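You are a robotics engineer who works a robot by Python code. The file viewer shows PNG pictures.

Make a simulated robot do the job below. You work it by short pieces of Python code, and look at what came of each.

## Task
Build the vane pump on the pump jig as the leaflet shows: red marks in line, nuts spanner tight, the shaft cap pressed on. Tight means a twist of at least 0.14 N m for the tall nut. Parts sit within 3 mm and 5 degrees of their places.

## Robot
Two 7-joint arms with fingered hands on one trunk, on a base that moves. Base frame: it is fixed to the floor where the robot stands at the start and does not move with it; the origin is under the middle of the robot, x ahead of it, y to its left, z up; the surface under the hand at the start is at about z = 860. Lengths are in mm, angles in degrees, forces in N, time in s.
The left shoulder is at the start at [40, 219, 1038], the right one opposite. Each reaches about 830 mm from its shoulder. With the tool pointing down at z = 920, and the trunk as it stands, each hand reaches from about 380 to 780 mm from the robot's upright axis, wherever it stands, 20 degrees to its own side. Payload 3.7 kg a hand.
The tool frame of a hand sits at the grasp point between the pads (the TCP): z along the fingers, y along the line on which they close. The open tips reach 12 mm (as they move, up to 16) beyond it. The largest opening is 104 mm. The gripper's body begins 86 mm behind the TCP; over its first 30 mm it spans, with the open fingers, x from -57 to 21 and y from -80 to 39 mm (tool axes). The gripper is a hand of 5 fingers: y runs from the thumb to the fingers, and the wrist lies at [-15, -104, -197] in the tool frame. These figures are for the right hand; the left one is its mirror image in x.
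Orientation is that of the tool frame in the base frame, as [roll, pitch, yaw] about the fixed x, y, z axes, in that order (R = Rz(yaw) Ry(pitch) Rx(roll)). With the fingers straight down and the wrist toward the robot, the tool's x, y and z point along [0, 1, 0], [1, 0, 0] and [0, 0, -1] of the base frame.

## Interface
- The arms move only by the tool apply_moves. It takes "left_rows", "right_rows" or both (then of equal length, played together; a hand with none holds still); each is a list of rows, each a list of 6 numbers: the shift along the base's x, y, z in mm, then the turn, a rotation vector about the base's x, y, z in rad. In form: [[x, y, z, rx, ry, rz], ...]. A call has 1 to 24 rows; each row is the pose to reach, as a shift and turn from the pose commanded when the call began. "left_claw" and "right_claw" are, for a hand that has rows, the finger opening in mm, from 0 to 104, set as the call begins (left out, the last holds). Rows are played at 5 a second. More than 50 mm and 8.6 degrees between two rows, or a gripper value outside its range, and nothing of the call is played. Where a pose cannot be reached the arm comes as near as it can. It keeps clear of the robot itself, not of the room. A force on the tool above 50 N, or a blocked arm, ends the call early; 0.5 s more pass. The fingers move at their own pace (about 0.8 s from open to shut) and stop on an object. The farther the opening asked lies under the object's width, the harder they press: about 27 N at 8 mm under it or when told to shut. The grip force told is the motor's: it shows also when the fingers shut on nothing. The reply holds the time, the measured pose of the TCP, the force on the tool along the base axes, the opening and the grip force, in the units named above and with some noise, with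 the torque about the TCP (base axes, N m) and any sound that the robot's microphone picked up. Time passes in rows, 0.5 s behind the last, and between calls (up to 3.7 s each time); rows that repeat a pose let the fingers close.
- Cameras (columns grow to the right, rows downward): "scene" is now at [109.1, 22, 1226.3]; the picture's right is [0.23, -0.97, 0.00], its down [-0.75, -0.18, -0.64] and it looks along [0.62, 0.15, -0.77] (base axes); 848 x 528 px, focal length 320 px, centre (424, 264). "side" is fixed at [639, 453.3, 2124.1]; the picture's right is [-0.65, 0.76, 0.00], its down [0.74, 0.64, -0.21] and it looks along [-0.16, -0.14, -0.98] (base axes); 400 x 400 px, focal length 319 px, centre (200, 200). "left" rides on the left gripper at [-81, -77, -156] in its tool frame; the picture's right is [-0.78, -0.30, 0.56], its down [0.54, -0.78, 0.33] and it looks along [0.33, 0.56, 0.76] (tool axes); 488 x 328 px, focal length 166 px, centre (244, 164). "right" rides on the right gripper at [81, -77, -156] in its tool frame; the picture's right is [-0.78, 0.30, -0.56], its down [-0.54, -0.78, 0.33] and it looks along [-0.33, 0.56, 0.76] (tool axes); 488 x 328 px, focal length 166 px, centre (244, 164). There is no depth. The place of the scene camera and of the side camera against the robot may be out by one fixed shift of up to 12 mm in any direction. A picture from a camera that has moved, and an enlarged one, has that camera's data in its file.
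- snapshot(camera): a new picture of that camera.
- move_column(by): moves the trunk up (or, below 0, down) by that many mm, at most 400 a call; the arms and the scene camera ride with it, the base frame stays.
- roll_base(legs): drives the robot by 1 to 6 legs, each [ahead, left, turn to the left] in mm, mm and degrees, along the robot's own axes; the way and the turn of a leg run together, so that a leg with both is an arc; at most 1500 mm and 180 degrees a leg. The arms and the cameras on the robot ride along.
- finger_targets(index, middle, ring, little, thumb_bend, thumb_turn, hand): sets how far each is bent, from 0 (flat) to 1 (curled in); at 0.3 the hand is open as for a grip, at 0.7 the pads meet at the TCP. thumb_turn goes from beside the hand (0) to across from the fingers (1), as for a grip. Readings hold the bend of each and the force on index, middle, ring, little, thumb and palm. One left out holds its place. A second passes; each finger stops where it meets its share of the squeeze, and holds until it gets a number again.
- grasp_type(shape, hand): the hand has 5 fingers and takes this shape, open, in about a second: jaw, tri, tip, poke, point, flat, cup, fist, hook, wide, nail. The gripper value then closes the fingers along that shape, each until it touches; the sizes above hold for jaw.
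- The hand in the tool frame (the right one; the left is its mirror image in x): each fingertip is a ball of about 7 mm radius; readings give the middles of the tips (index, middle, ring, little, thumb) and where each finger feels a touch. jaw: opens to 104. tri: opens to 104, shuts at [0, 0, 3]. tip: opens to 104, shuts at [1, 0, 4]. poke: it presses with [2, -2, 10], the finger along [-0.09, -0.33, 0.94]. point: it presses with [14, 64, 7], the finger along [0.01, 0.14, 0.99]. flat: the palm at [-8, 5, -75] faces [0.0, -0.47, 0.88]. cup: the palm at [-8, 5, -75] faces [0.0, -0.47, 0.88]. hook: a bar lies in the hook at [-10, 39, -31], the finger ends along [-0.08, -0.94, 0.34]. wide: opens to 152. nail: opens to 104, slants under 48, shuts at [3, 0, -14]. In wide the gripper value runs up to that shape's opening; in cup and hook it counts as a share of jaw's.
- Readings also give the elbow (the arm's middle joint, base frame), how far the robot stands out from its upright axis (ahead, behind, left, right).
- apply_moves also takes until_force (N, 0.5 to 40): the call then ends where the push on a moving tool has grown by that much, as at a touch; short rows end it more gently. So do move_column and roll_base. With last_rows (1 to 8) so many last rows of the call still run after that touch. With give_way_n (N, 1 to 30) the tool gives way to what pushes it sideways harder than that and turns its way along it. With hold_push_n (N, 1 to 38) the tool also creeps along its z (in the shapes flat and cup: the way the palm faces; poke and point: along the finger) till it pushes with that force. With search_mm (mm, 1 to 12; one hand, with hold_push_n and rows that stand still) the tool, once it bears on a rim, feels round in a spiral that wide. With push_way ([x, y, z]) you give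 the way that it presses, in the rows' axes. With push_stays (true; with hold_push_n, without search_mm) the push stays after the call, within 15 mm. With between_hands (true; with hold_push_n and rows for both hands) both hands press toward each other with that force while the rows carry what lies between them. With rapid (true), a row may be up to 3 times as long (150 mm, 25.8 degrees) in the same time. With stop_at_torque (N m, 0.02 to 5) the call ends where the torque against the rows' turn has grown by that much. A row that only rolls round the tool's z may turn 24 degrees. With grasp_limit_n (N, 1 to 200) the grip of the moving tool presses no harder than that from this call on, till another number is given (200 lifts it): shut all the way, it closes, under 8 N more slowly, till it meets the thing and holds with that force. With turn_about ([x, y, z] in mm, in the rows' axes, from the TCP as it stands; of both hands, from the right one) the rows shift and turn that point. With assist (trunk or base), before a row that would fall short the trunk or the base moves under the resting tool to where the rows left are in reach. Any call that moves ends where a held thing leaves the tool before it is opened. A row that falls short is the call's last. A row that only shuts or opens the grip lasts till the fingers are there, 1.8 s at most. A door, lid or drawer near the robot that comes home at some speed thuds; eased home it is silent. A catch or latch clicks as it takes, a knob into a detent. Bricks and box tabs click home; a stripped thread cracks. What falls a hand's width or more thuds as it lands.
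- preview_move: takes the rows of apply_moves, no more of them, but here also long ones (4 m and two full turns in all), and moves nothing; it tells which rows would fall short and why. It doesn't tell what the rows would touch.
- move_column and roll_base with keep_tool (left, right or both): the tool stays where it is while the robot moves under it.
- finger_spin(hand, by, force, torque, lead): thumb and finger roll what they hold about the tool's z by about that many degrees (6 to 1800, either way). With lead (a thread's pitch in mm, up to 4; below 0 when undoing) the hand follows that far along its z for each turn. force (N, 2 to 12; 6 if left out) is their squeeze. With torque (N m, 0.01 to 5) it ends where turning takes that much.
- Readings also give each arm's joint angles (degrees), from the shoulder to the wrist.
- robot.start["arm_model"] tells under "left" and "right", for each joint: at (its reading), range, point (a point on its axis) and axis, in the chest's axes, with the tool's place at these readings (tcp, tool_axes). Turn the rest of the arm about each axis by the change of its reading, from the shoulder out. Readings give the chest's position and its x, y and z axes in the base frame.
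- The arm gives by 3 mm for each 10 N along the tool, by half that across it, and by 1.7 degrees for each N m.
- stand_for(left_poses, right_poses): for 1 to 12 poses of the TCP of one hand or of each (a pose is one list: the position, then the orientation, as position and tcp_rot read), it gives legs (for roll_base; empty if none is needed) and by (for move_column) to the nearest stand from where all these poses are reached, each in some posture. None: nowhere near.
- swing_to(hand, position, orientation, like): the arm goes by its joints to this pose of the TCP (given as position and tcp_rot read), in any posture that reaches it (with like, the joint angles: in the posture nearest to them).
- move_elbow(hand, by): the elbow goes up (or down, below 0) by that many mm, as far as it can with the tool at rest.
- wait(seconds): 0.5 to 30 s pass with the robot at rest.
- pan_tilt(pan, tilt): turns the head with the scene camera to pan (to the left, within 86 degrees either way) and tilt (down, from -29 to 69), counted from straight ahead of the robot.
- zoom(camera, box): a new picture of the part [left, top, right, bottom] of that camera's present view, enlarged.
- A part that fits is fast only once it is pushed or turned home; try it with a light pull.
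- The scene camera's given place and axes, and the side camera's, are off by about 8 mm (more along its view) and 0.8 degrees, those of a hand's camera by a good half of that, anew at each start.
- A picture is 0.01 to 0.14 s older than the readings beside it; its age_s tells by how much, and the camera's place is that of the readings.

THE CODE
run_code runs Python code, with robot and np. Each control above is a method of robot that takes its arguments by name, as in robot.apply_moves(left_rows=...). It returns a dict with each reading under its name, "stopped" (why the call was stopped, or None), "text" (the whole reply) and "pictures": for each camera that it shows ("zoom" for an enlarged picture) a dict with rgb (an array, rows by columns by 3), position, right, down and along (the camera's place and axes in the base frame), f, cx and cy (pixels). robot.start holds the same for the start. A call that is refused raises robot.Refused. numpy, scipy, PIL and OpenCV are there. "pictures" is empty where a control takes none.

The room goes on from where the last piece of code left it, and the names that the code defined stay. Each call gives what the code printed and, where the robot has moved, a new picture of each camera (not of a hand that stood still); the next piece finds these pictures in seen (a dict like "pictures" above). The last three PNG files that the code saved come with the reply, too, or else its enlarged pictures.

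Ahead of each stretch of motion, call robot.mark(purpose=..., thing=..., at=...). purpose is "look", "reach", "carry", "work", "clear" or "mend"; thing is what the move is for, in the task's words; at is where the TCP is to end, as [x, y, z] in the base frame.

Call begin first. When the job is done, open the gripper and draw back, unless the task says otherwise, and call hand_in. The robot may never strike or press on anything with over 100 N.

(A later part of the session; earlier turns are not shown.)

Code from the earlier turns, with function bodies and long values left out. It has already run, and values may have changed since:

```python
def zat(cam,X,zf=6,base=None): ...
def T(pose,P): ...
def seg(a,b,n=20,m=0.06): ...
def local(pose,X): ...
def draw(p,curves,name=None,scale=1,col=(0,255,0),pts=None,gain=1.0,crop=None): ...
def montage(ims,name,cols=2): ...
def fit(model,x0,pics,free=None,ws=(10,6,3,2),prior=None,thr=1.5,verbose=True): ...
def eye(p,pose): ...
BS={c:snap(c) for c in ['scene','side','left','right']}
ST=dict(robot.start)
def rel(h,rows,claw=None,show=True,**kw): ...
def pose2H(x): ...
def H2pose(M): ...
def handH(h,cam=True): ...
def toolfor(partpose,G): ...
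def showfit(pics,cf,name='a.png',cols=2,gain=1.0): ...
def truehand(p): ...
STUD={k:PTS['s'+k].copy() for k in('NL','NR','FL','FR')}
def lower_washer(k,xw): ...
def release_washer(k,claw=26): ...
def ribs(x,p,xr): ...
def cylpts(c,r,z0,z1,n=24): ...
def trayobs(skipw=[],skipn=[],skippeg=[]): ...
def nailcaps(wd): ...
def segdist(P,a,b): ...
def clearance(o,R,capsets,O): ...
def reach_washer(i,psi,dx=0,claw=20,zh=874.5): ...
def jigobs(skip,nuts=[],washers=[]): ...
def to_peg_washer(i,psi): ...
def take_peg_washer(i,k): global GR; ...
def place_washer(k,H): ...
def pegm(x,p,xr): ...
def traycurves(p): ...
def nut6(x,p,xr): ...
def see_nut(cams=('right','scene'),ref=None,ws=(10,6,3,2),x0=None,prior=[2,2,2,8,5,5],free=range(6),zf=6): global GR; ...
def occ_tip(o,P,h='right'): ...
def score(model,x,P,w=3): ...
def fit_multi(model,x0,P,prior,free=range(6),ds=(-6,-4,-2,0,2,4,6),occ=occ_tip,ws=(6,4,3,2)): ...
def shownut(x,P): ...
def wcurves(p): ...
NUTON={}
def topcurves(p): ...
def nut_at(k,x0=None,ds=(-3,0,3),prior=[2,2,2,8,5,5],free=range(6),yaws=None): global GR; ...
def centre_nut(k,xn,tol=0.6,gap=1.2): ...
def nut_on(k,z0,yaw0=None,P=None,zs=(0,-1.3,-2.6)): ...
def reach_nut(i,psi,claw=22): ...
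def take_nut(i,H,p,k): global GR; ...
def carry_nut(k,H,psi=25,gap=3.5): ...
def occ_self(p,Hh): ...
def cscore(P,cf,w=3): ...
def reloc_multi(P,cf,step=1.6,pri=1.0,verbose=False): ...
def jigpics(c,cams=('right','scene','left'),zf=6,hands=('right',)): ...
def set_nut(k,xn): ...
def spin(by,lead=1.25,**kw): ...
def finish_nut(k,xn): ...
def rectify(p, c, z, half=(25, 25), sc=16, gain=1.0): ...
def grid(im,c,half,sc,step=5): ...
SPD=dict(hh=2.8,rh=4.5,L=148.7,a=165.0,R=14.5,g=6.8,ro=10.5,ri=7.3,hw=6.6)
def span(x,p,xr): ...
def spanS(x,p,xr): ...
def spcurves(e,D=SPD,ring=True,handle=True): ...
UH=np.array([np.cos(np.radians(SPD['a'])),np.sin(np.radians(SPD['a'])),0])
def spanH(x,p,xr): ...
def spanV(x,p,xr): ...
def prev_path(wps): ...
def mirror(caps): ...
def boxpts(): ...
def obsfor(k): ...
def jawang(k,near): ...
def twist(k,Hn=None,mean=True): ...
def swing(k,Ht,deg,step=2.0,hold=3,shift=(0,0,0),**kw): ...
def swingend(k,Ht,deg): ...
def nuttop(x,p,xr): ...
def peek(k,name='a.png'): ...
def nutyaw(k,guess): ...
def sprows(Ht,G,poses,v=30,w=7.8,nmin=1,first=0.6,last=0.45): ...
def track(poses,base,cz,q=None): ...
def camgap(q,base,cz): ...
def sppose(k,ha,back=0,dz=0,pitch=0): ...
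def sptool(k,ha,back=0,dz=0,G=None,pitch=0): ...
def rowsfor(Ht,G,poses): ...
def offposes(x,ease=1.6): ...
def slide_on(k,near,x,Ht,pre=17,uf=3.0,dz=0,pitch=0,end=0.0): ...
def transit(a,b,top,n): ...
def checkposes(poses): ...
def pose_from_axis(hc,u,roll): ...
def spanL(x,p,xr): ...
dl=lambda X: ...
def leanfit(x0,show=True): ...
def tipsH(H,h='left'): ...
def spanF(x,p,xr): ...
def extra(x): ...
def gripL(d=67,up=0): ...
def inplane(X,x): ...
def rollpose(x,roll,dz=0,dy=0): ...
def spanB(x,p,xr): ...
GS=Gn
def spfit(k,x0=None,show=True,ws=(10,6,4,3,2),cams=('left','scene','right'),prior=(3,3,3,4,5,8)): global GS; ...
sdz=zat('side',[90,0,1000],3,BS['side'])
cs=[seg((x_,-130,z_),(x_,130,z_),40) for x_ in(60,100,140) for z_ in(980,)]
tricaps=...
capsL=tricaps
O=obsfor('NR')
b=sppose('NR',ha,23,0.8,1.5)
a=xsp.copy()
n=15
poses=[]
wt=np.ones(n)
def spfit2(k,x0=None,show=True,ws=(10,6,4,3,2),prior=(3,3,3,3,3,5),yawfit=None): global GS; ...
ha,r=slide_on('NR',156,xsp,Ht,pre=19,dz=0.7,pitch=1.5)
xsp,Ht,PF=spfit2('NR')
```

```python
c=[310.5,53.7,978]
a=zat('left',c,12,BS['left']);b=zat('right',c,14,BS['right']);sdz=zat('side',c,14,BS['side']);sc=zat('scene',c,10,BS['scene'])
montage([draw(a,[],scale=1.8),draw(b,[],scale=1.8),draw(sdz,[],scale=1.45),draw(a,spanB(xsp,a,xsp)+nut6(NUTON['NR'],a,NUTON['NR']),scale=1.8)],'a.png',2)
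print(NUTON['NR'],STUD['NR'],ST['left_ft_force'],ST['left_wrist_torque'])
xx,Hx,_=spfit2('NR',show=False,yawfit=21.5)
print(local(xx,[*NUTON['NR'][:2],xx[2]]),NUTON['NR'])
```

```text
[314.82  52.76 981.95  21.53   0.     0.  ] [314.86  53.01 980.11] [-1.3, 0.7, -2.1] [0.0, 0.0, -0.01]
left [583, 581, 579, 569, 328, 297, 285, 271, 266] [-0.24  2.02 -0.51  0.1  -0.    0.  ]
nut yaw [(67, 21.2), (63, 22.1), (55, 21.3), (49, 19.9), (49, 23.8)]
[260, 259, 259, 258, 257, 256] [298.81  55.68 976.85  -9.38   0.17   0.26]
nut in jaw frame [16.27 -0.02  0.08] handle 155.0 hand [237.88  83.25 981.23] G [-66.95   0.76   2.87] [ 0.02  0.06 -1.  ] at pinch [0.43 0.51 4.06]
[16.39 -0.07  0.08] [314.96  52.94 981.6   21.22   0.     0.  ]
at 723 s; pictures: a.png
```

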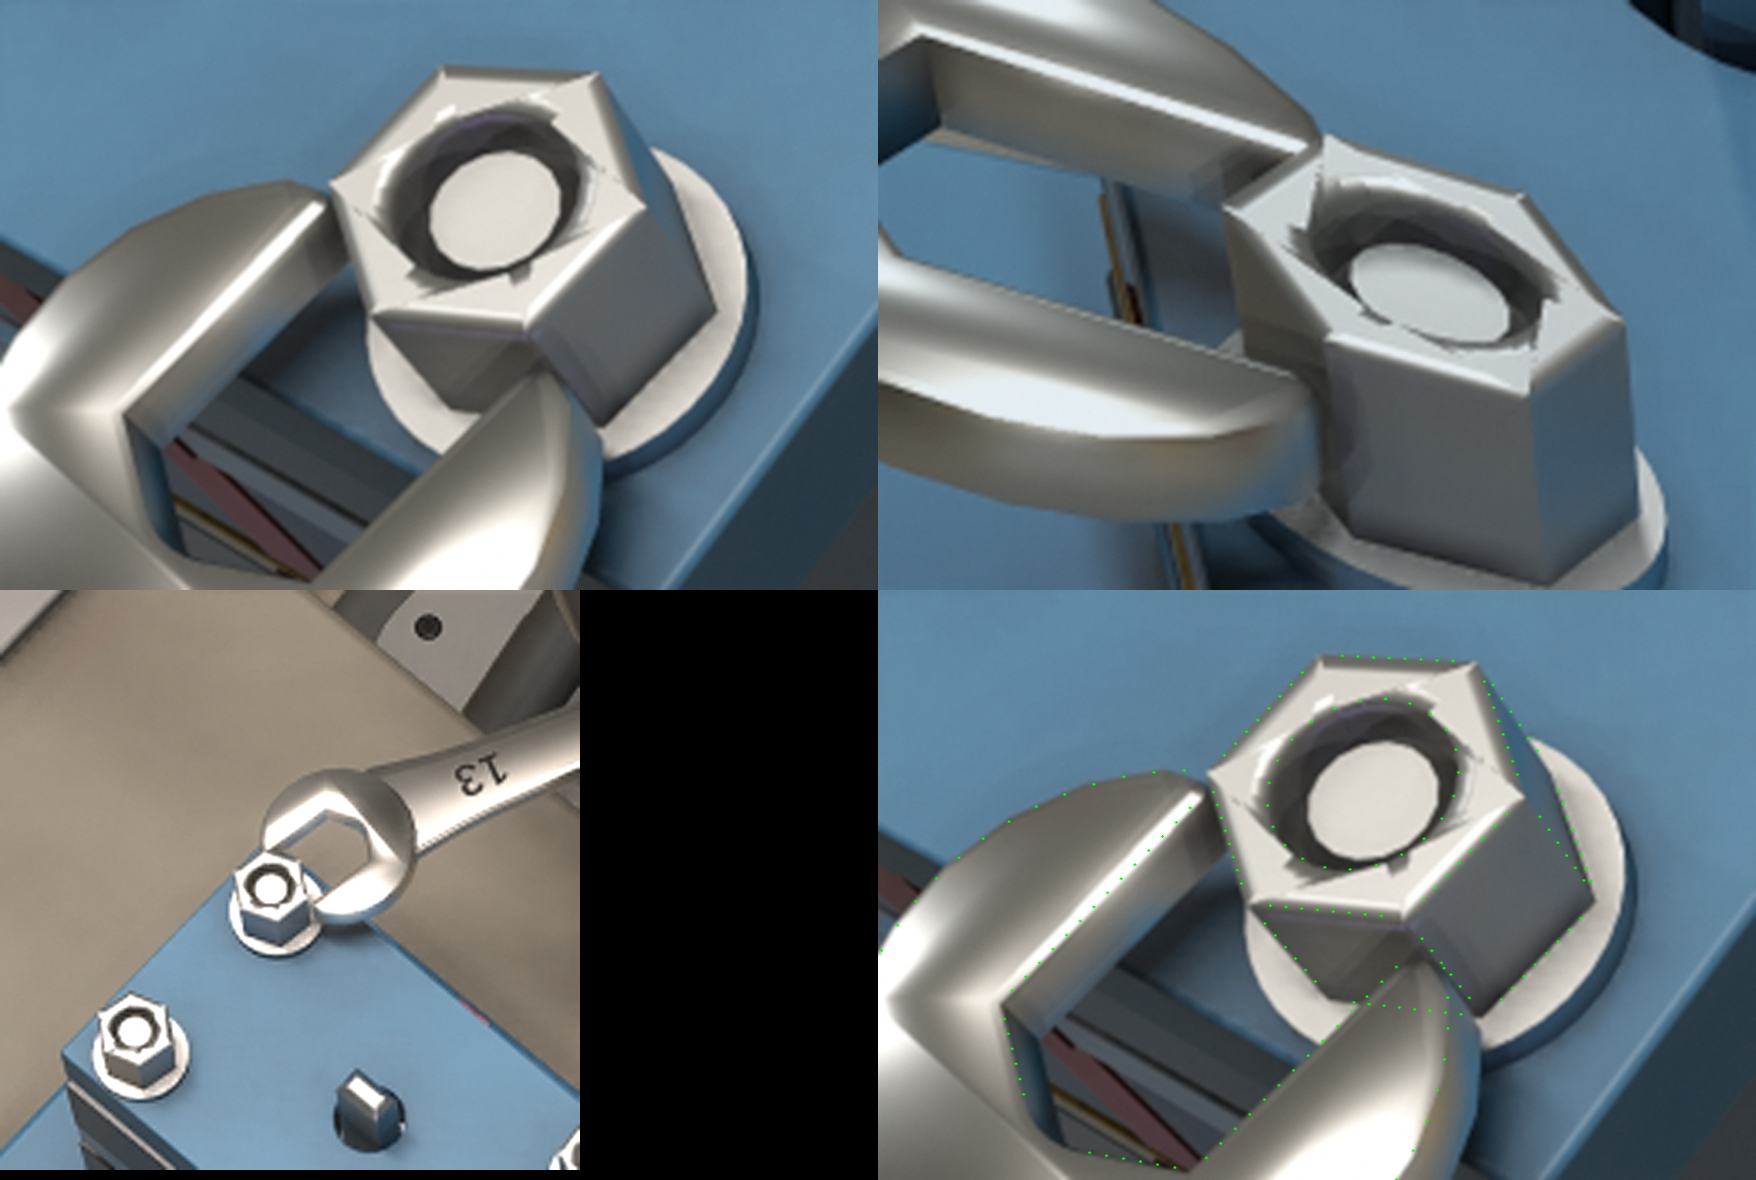

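```python
xsp,Ht=xx,Hx
def lat(q,dy): q=q.copy();q[:2]+=dy*np.array([-np.sin(np.radians(q[3])),np.cos(np.radians(q[3]))]);return q
poses=[lat(sppose('NR',155.8,b,0.4,0.6),dy) for b,dy in((13.2,0.3),(11.5,0.35),(9,0.2),(5,0),(1.5,0),(0,0))]
r=rel('left',rowsfor(Ht,GS,poses),until_force=3)
xsp,Ht,PF=spfit2('NR')
```

```text
left pos [240.5, 82.9, 982.6] rot [177.1, -1.7, 155.3] F [0.4, 0.4, -1.0] Tq [0.0, -0.02, 0.01] w 8.5 gf 11.2 ff [5.3, 5.1, 0.1, 0.2, 10.5, 0.0]
STOPPED: stopped in row 4 (left hand): the force on the tool changed by as much as was asked; the commanded pose now lies on the row's line, as far along as the tool got
left joints allow a turn about the tool's z of: [330.0, -50.0] | stopped in row 4 (left hand): the force on the tool changed by as much as was asked; the commanded pose now lies on the row's line, as far along as the tool got
left [650, 646, 330, 315, 285, 282, 274, 273, 237] [-1.45  3.06 -2.24 -0.   -0.09 -0.1 ]
[250, 250, 246, 246, 245, 245] [300.64  54.99 977.67  -8.77   0.04   0.78]
nut in jaw frame [14.35  0.21  0.2 ] handle 155.6 hand [239.03  82.14 982.19] G [-67.43   0.83   2.51] [ 0.02  0.06 -1.  ] at pinch [-0.04  0.52  3.69]
at 724 s; pictures: scene, side, a.png
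```

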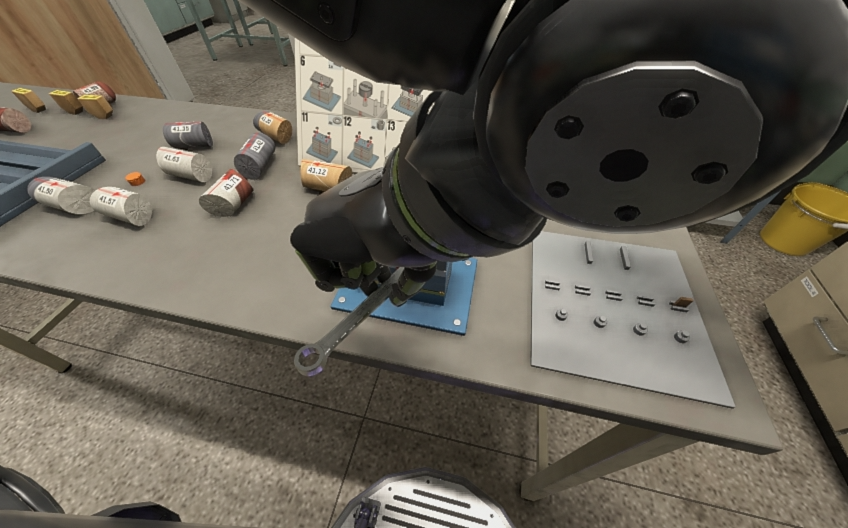

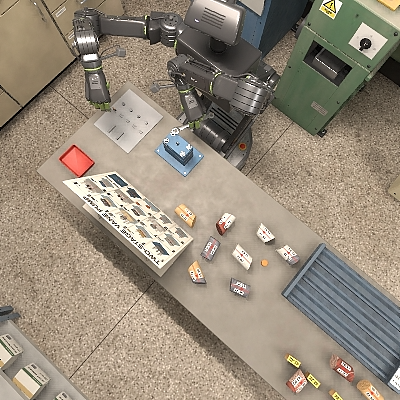

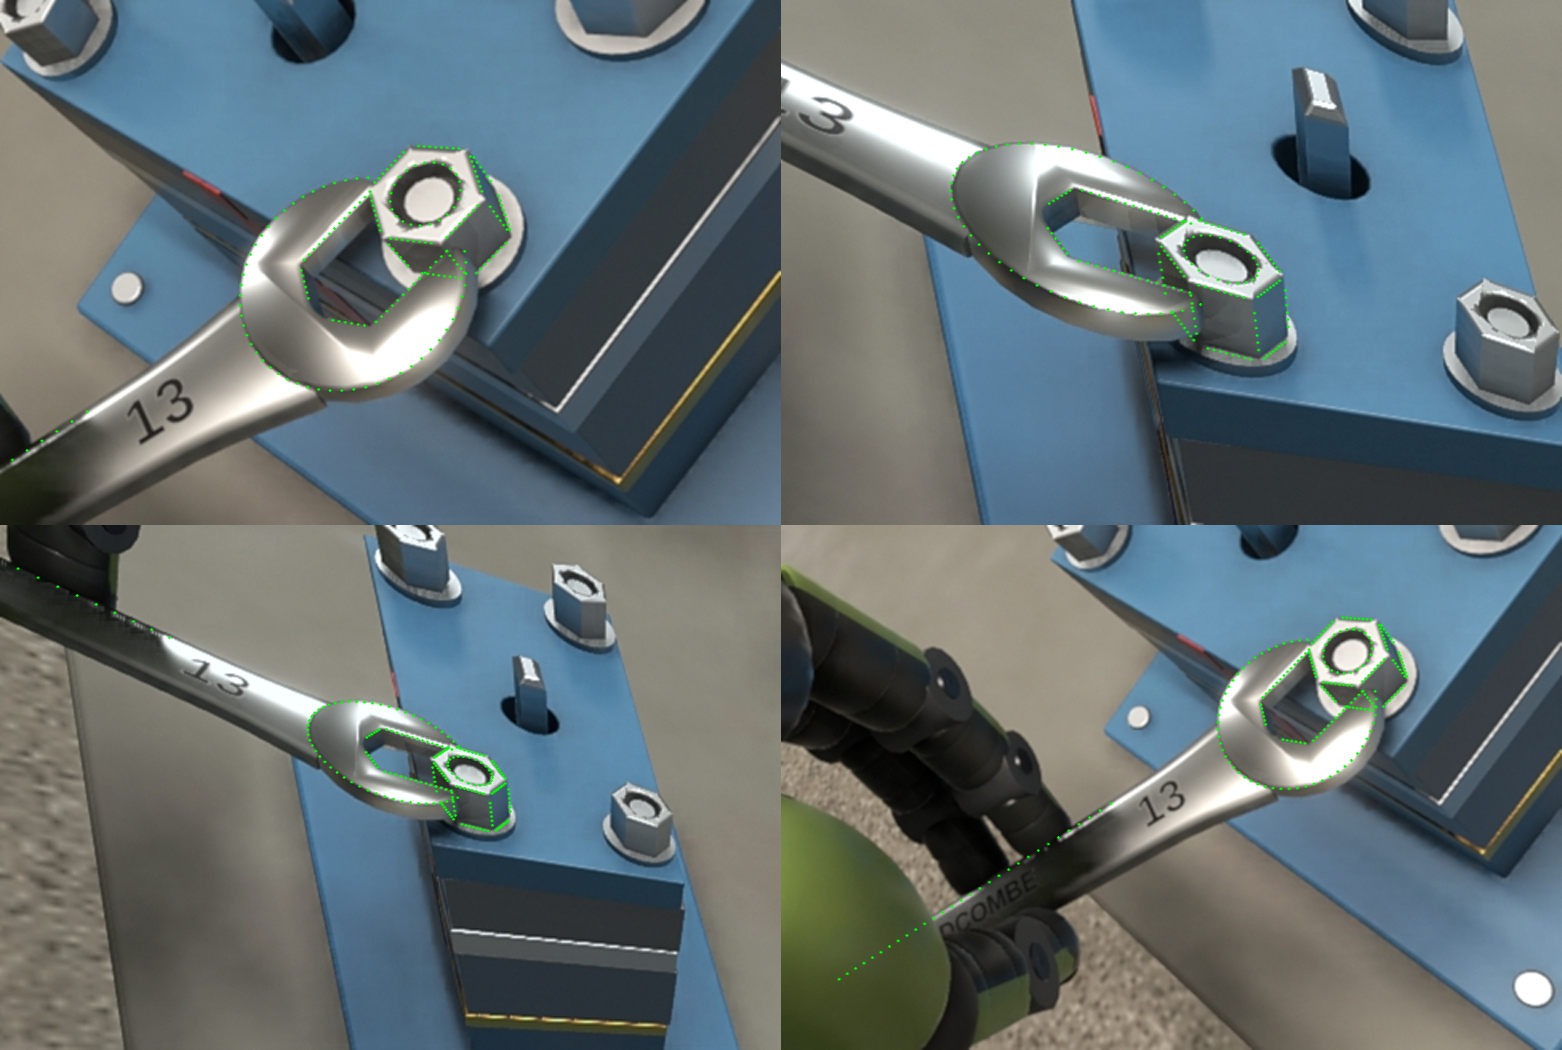

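```python
poses=[lat(sppose('NR',155.8,b,0.6,0.6),dy) for b,dy in((11.8,0.6),(11.8,1.1),(10.5,1.1),(8.5,1.0),(6,0.8),(3.5,0.4),(1.2,0),(0,0))]
r=rel('left',rowsfor(Ht,GS,poses),until_force=4)
xsp,Ht,PF=spfit2('NR')
```

```text
left pos [252.6, 82.0, 981.9] rot [177.1, -1.9, 155.8] F [-0.5, -0.6, -0.9] Tq [0.0, 0.0, -0.06] w 9.8 gf 10.7 ff [5.0, 5.2, 0.0, 0.0, 10.4, 0.1]
left joints allow a turn about the tool's z of: [330.0, -50.0]
left [674, 671, 670, 661, 397, 373, 351, 345, 337] [ 0.02  1.95 -0.28  0.1  -0.1  -0.05]
[262, 262, 261, 258, 257, 255] [312.07  53.01 979.92  -7.96   0.66  -1.6 ]
nut in jaw frame [ 2.76  0.39 -0.08] handle 156.4 hand [250.54  80.44 981.02] G [-67.37   0.21  -1.07] [ 0.05  0.03 -1.  ] at pinch [-0.07 -0.65  2.49]
at 726 s; pictures: scene, left, side, a.png
```

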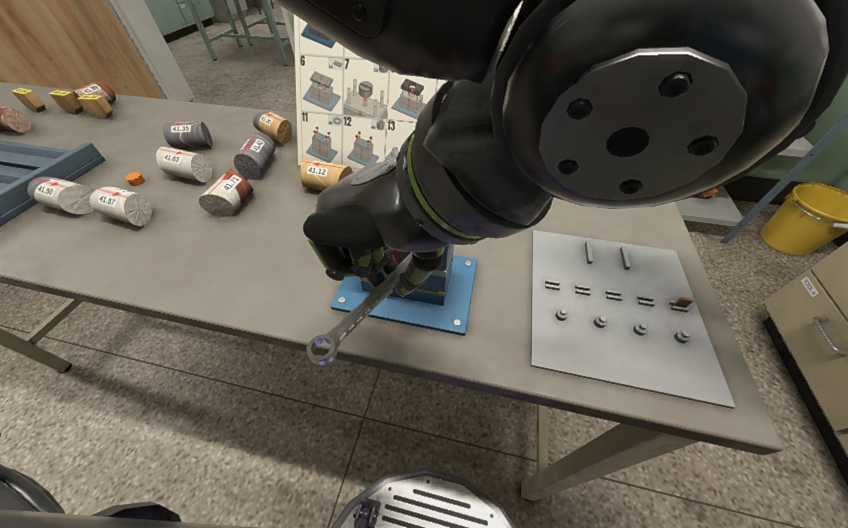

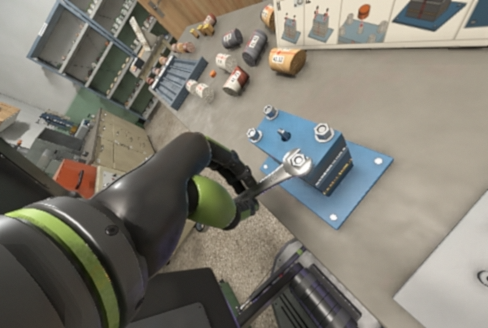

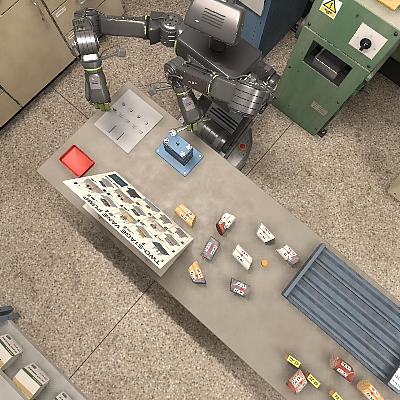

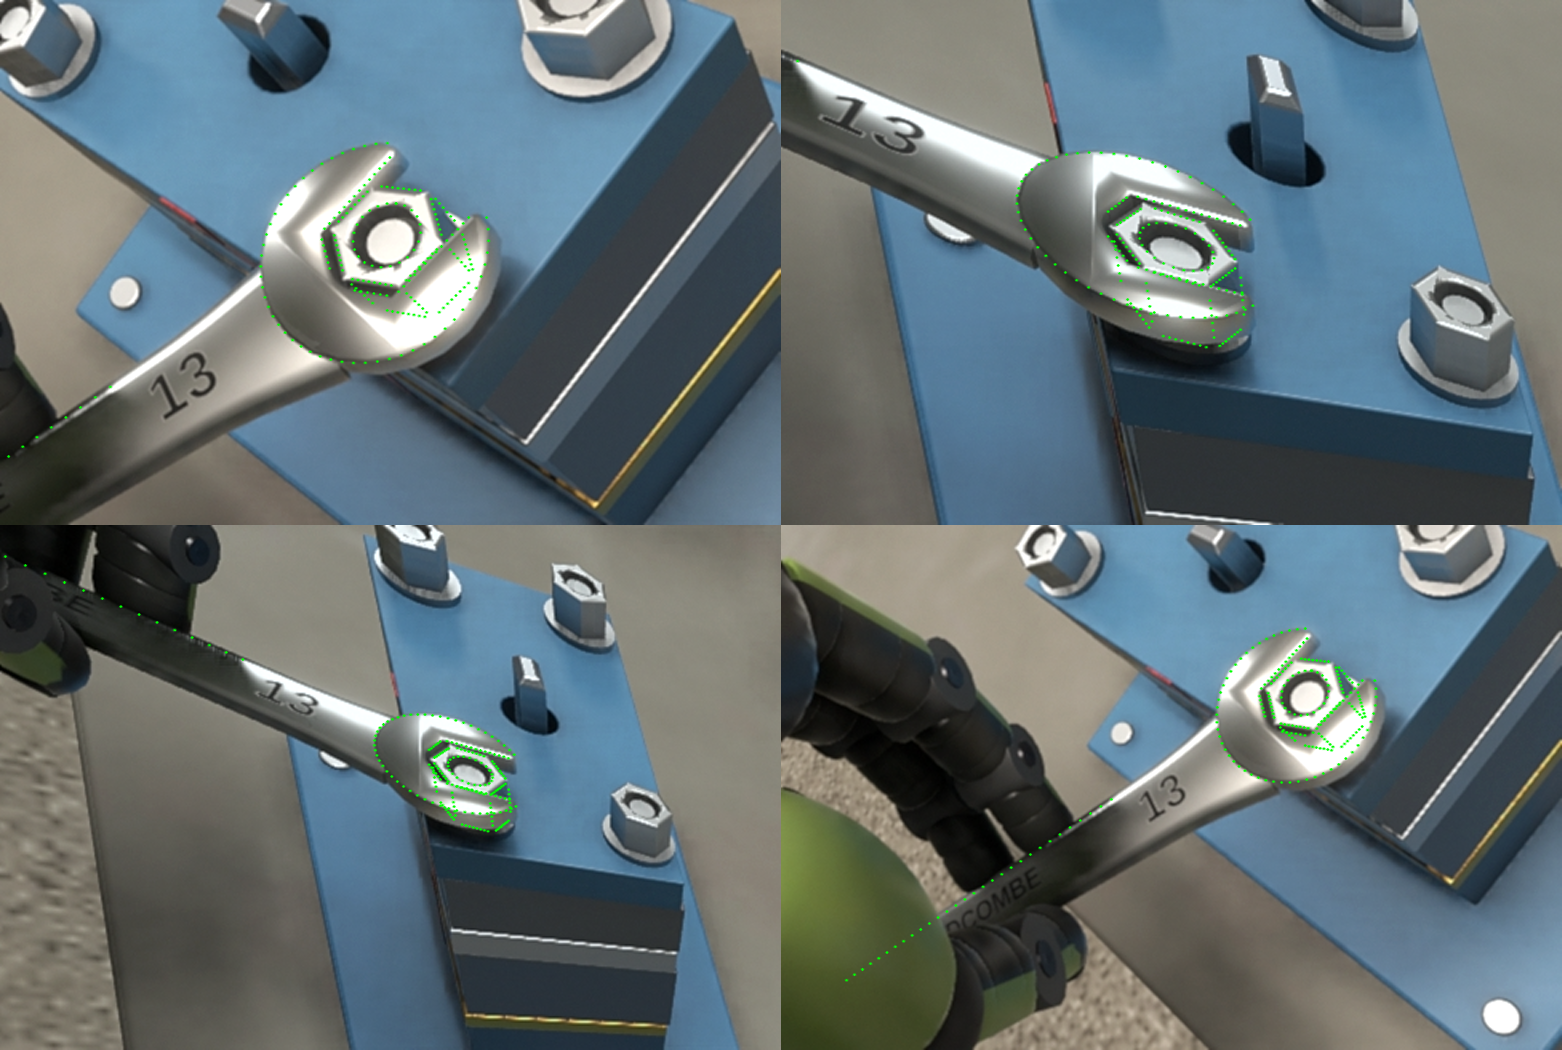

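```python
def swing(k,Ht,deg,step=2.0,hold=3,shift=None,**kw):
    n=int(np.ceil(deg/step));sh=np.zeros(3) if shift is None else np.array(shift,float)
    rows=[] if shift is None else [[*(sh*0.6),0,0,0],[*sh,0,0,0]]
    rows+=[[*sh,0,0,-np.radians(deg*(i+1)/n)] for i in range(n)];rows+=[rows[-1]]*hold
    ta=[float(a) for a in np.array([*STUD[k][:2],977.])-Ht[:3,3]]
    r=rel('left',rows,turn_about=ta,**kw);twist(k,mean=not r.get('stopped'));return r
robot.mark(purpose='work',thing='tighten the near right tall nut',at=swingend('NR',Ht,36))
r=swing('NR',Ht,36,step=2.4,hold=4,shift=(0,0,-2.2),stop_at_torque=0.27,until_force=5.5)
print(ST['left_fingertips'],ST['left_touch'],ST['left_joint angles'])
xsp,Ht,PF=spfit2('NR',yawfit=21.3-33);twist('NR',Ht)
```

```text
left pos [279.3, 113.9, 980.7] rot [177.1, -1.7, 119.5] F [-0.6, -2.9, -1.2] Tq [0.03, 0.02, 0.01] w 9.6 gf 11.6 ff [4.0, 4.2, 0.0, 0.0, 10.9, 0.0]
left joints allow a turn about the tool's z of: [280.0, -100.0]
r 69.8 angle 119.6 Ftan 2.97 Frad -1.8 Fz -0.97 r x F 0.207 Tz 0.01
[[-8.9, 9.8, 2.7], [9.3, 10.4, 4.5], [25.1, -4.2, -64.9], [35.8, -5.8, -70.1], [-0.1, -13.4, 2.9]] [[-9.1, 5.1, 3.3], [9.2, 4.2, 4.5], None, None, [-0.7, -9.2, 2.3]] [146.5, 27.6, -103.9, 136.1, 105.2, -93.0, 126.6]
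left [532, 527, 521, 519, 303, 280, 278, 264, 251] [ 0.8   1.94 -1.45 -0.01 -0.09 -0.08]
nut yaw [(69, 49.4), (67, 51.4), (65, 49.5), (64, 50.0), (59, 48.6)]
[217, 211, 210, 209, 209, 208] [312.8   54.53 979.95 -43.24  -1.84  -1.52]
nut in jaw frame [ 2.55  0.31 -0.1 ] handle 121.1 hand [278.12 112.63 980.41] G [-67.63   1.4   -1.53] [ 0.07  0.05 -1.  ] at pinch [-0.42 -0.52  3.21]
r 70.0 angle 121.6 Ftan 3.03 Frad -1.69 Fz -0.97 r x F 0.212 Tz 0.01
at 730 s; pictures: scene, left, side, a.png
```

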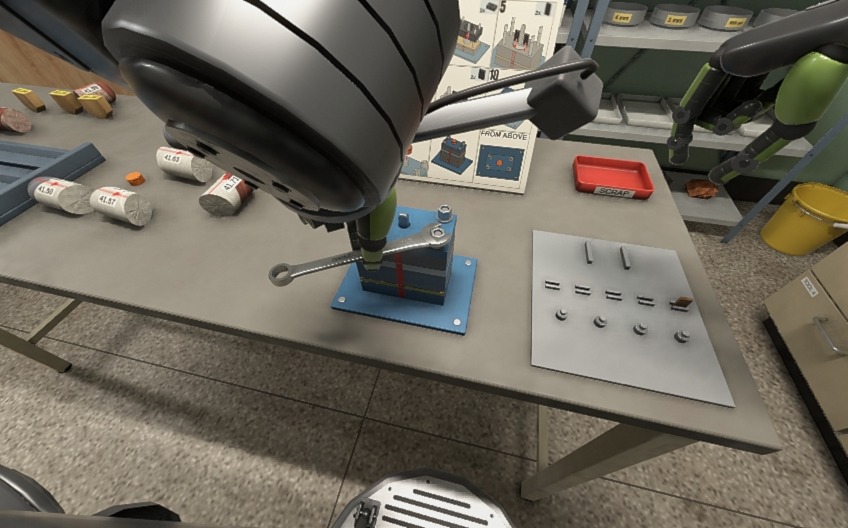

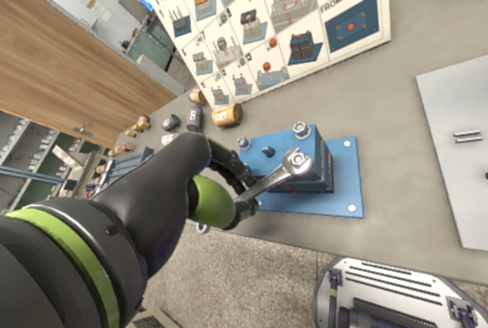

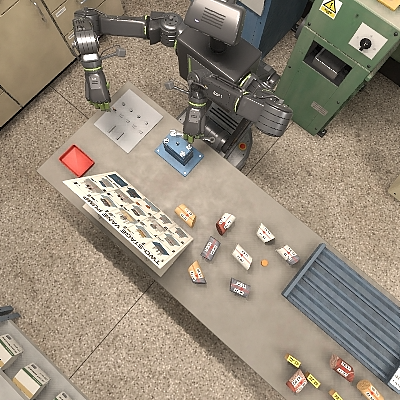

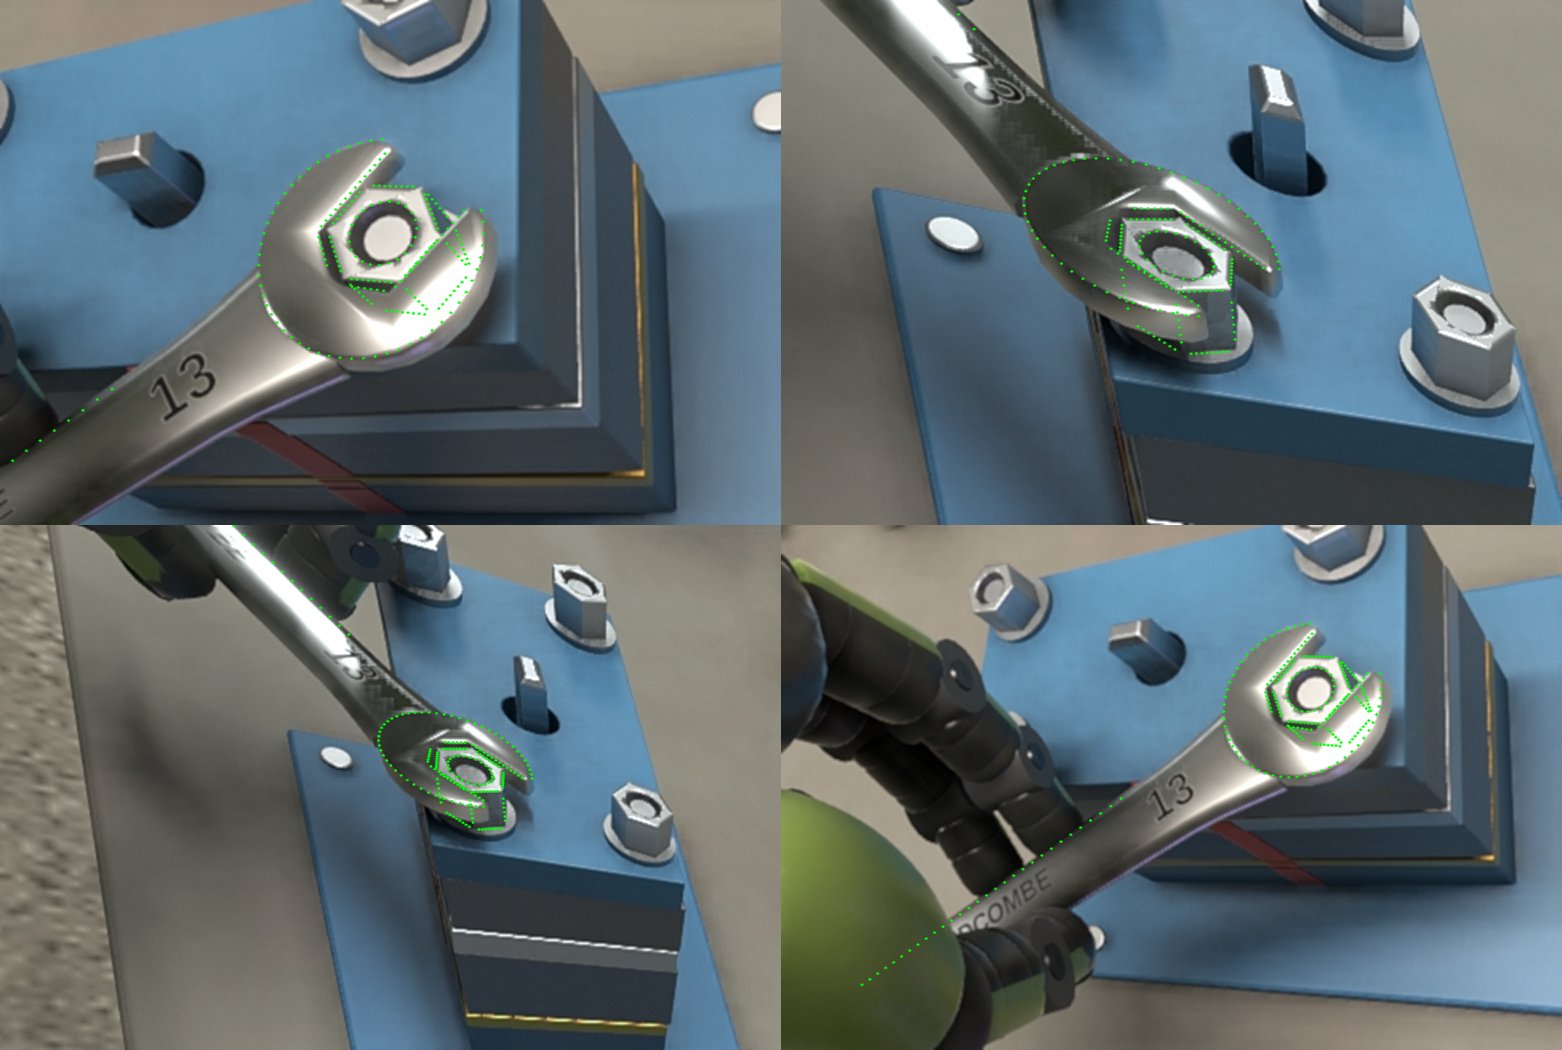

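```python
ha=jawang('NL',172);print(ha)
poses=offposes(xsp,ease=2.0)[:4];b=lat(sppose('NL',ha,22,0,0.5),0.8);a=poses[-1].copy();n=9
wt=np.ones(n);wt[-1]=0.45
for i,t in enumerate(np.cumsum(wt)/wt.sum()):
    q=a+(b-a)*t;q[0]-=6*np.sin(np.pi*t);q[2]+=3*np.sin(np.pi*t);poses.append(q)
checkposes(poses)
rows=rowsfor(Ht,GS,poses)
print(robot.preview_move(left_rows=rows+rowsfor(Ht,GS,[sppose('NL',ha),sppose('NL',150),sppose('NL',130),sppose('NL',130,16,2)]))['text'].split('left fingertips')[0])
```

```text
171.87048510612505
fingers [11.0, 13.3, 14.3, 18.0, 25.3, 33.7, 41.8, 49.2, 55.4, 60.5, 63.5, 65.2, 65.7]
spanner [4.5, 11.6, 19.3, 21.3, 15.8, 10.3, 5.4, 3.8, 4.0]
every row is in reach
at 730 s; pictures: scene, side
```

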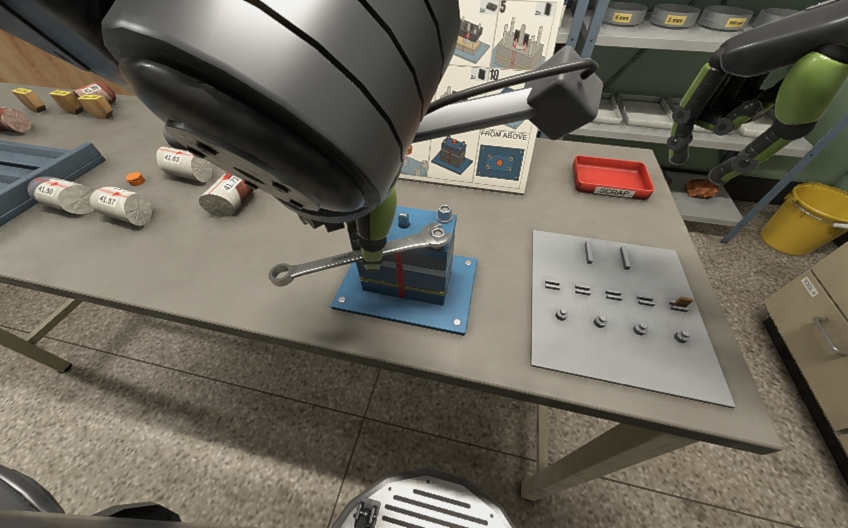

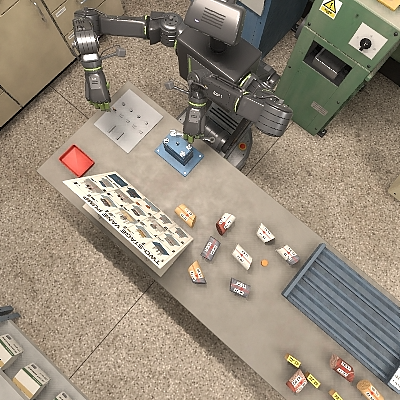

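```python
poses=offposes(xsp,ease=2.0)[:4];b=lat(sppose('NL',ha,24,1.5,0.0),0.8);a=poses[-1].copy()
for i,t in enumerate(np.cumsum(wt)/wt.sum()):
    q=a+(b-a)*t;q[0]-=6*np.sin(np.pi*t);q[2]+=3*np.sin(np.pi*t);poses.append(q)
robot.mark(purpose='carry',thing='spanner to the near left tall nut',at=[float(v) for v in toolfor(b,GS)[0]])
r=rel('left',rowsfor(Ht,GS,poses))
print(ST['left_fingertips'],ST['left_touch'],ST['left_joint angles'])
if not r.get('stopped'): xsp,Ht,PF=spfit2('NL',yawfit=37.5)
```

```text
left pos [223.7, 144.6, 978.5] rot [177.5, -4.0, 170.6] F [0.1, 0.1, -0.9] Tq [0.0, 0.02, 0.03] w 9.1 gf 11.0 ff [4.9, 5.3, 0.0, 0.0, 10.2, 0.0]
left joints allow a turn about the tool's z of: [50.0, -40.0]
[[-8.9, 9.8, 2.7], [9.3, 10.4, 4.5], [25.1, -4.2, -64.9], [35.8, -5.8, -70.1], [-0.1, -13.4, 2.9]] [[-8.7, 5.0, 3.6], [9.1, 4.8, 4.4], None, None, [-0.1, -7.9, 3.2]] [153.3, 17.9, -113.8, 128.2, 135.4, -100.7, 162.5]
left [363, 181, 169, 153, 151, 146, 122, 121, 83] [-2.23  2.66 -0.28  0.05  0.    0.01]
nut yaw [(53, 37.8), (50, 38.0), (43, 39.0), (42, 36.8), (36, 34.4)]
[148, 147, 146, 146, 145, 142] [288.82 132.73 975.7    6.8    0.85   0.91]
nut in jaw frame [25.96 -0.72  0.37] handle 171.2 hand [222.34 142.32 980.01] G [-67.29   1.36  -0.13] [ 0.05  0.03 -1.  ] at pinch [0.03 0.56 3.14]
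at 734 s; pictures: scene, left, side, a.png
```

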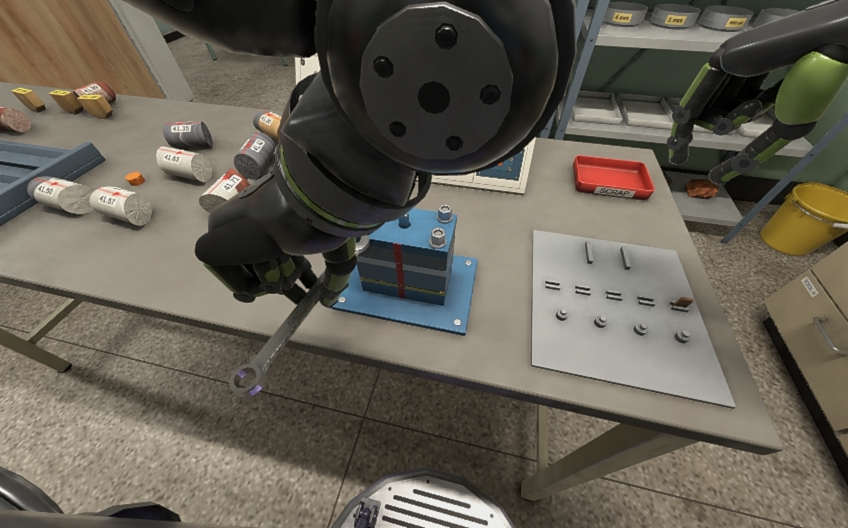

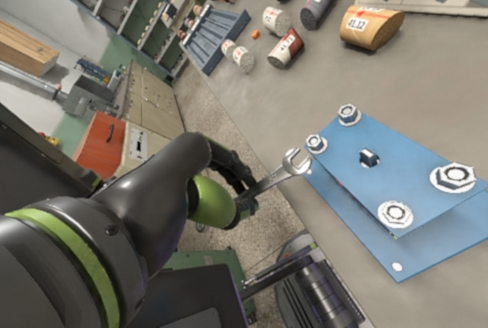

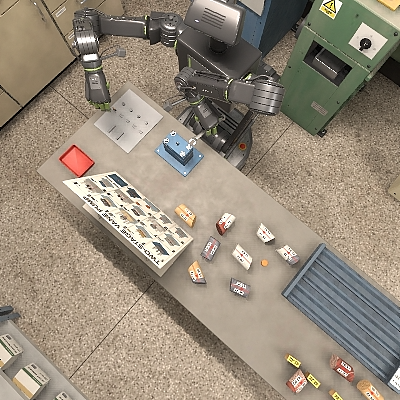

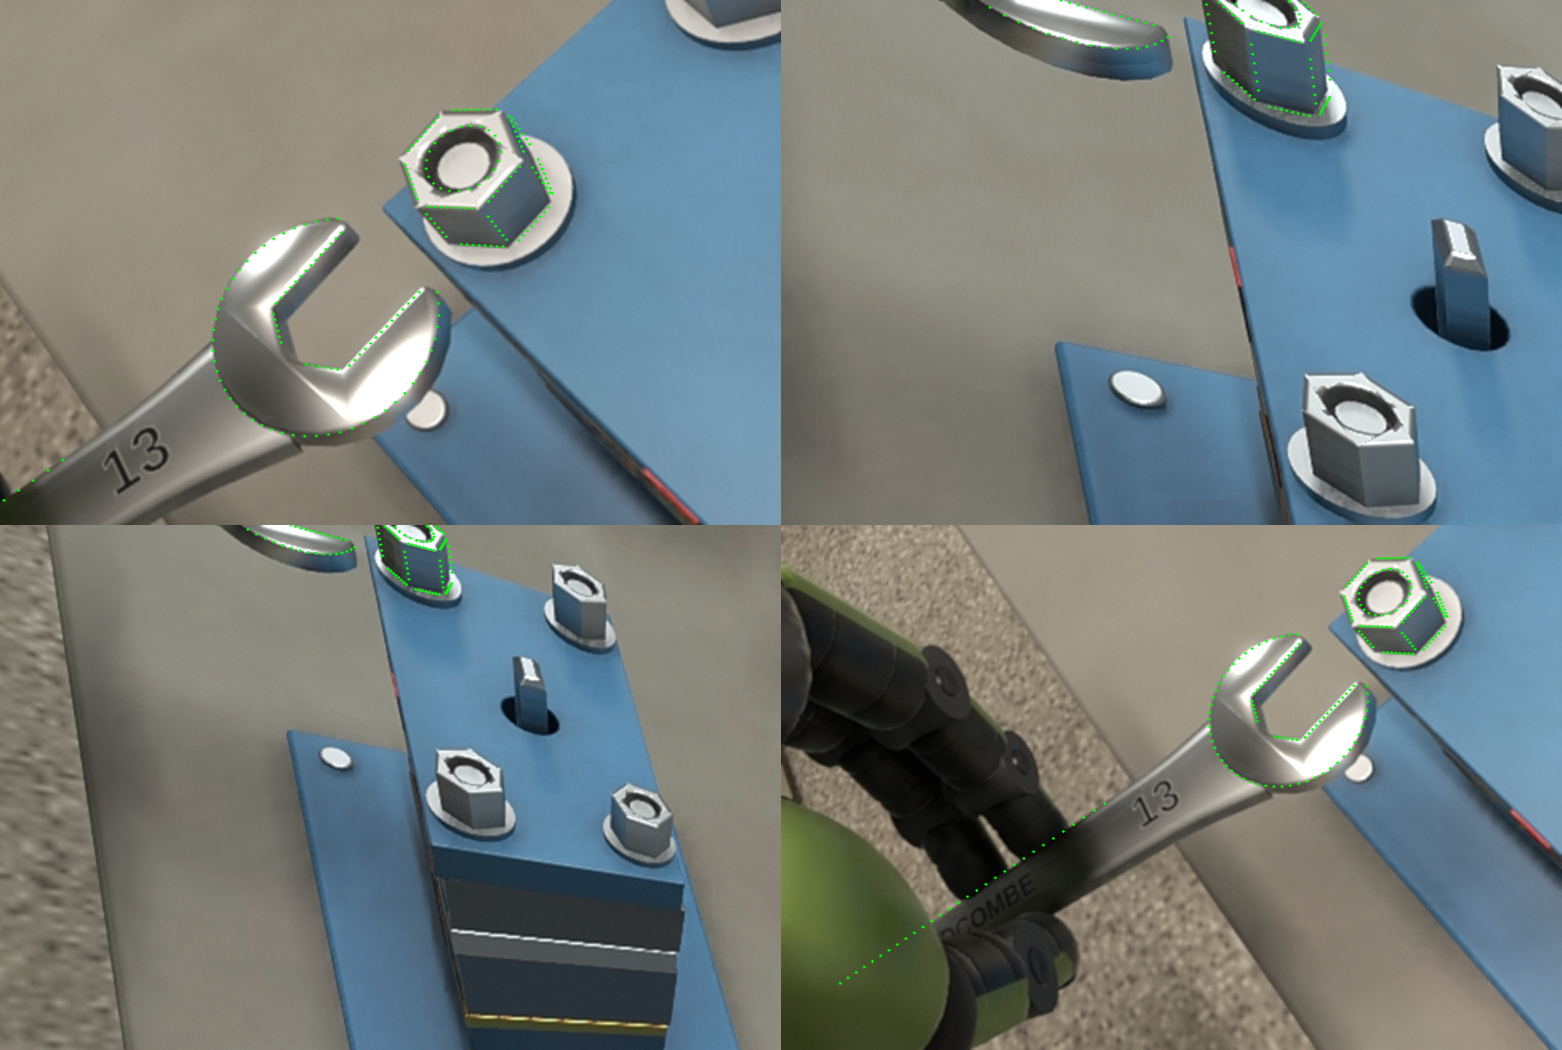

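```python
ha=jawang('NL',172)
robot.mark(purpose='work',thing='spanner onto the near left tall nut',at=[float(a) for a in sptool('NL',ha)[0]])
poses=[lat(sppose('NL',ha,b,-0.5,0.8),dy) for b,dy in((19,1.0),(15.5,1.0),(13,1.0),(10.8,1.0),(8.5,0.9),(6,0.7),(3.5,0.4),(1.2,0.1),(0,0))]
r=rel('left',rowsfor(Ht,GS,poses),until_force=4)
xsp,Ht,PF=spfit2('NL')
```

```text
left pos [245.9, 144.4, 980.9] rot [178.4, -3.5, 171.4] F [-0.3, -0.2, -0.8] Tq [-0.04, 0.01, -0.01] w 8.8 gf 11.0 ff [3.6, 5.9, 0.0, 0.0, 9.9, 0.1]
left joints allow a turn about the tool's z of: [70.0, -50.0]
left [545, 543, 536, 524, 291, 286, 250, 237, 231] [-1.04  0.83 -0.58  0.09  0.08 -0.01]
[163, 159, 158, 157, 157, 156] [311.32 134.87 973.27   7.74  -0.69   3.12]
nut in jaw frame [ 3.36 -0.24  0.19] handle 172.1 hand [245.11 143.94 980.45] G [-67.13   0.87   3.07] [ 0.01  0.05 -1.  ] at pinch [0.26 0.01 3.68]
at 736 s; pictures: scene, left, side, a.png
```

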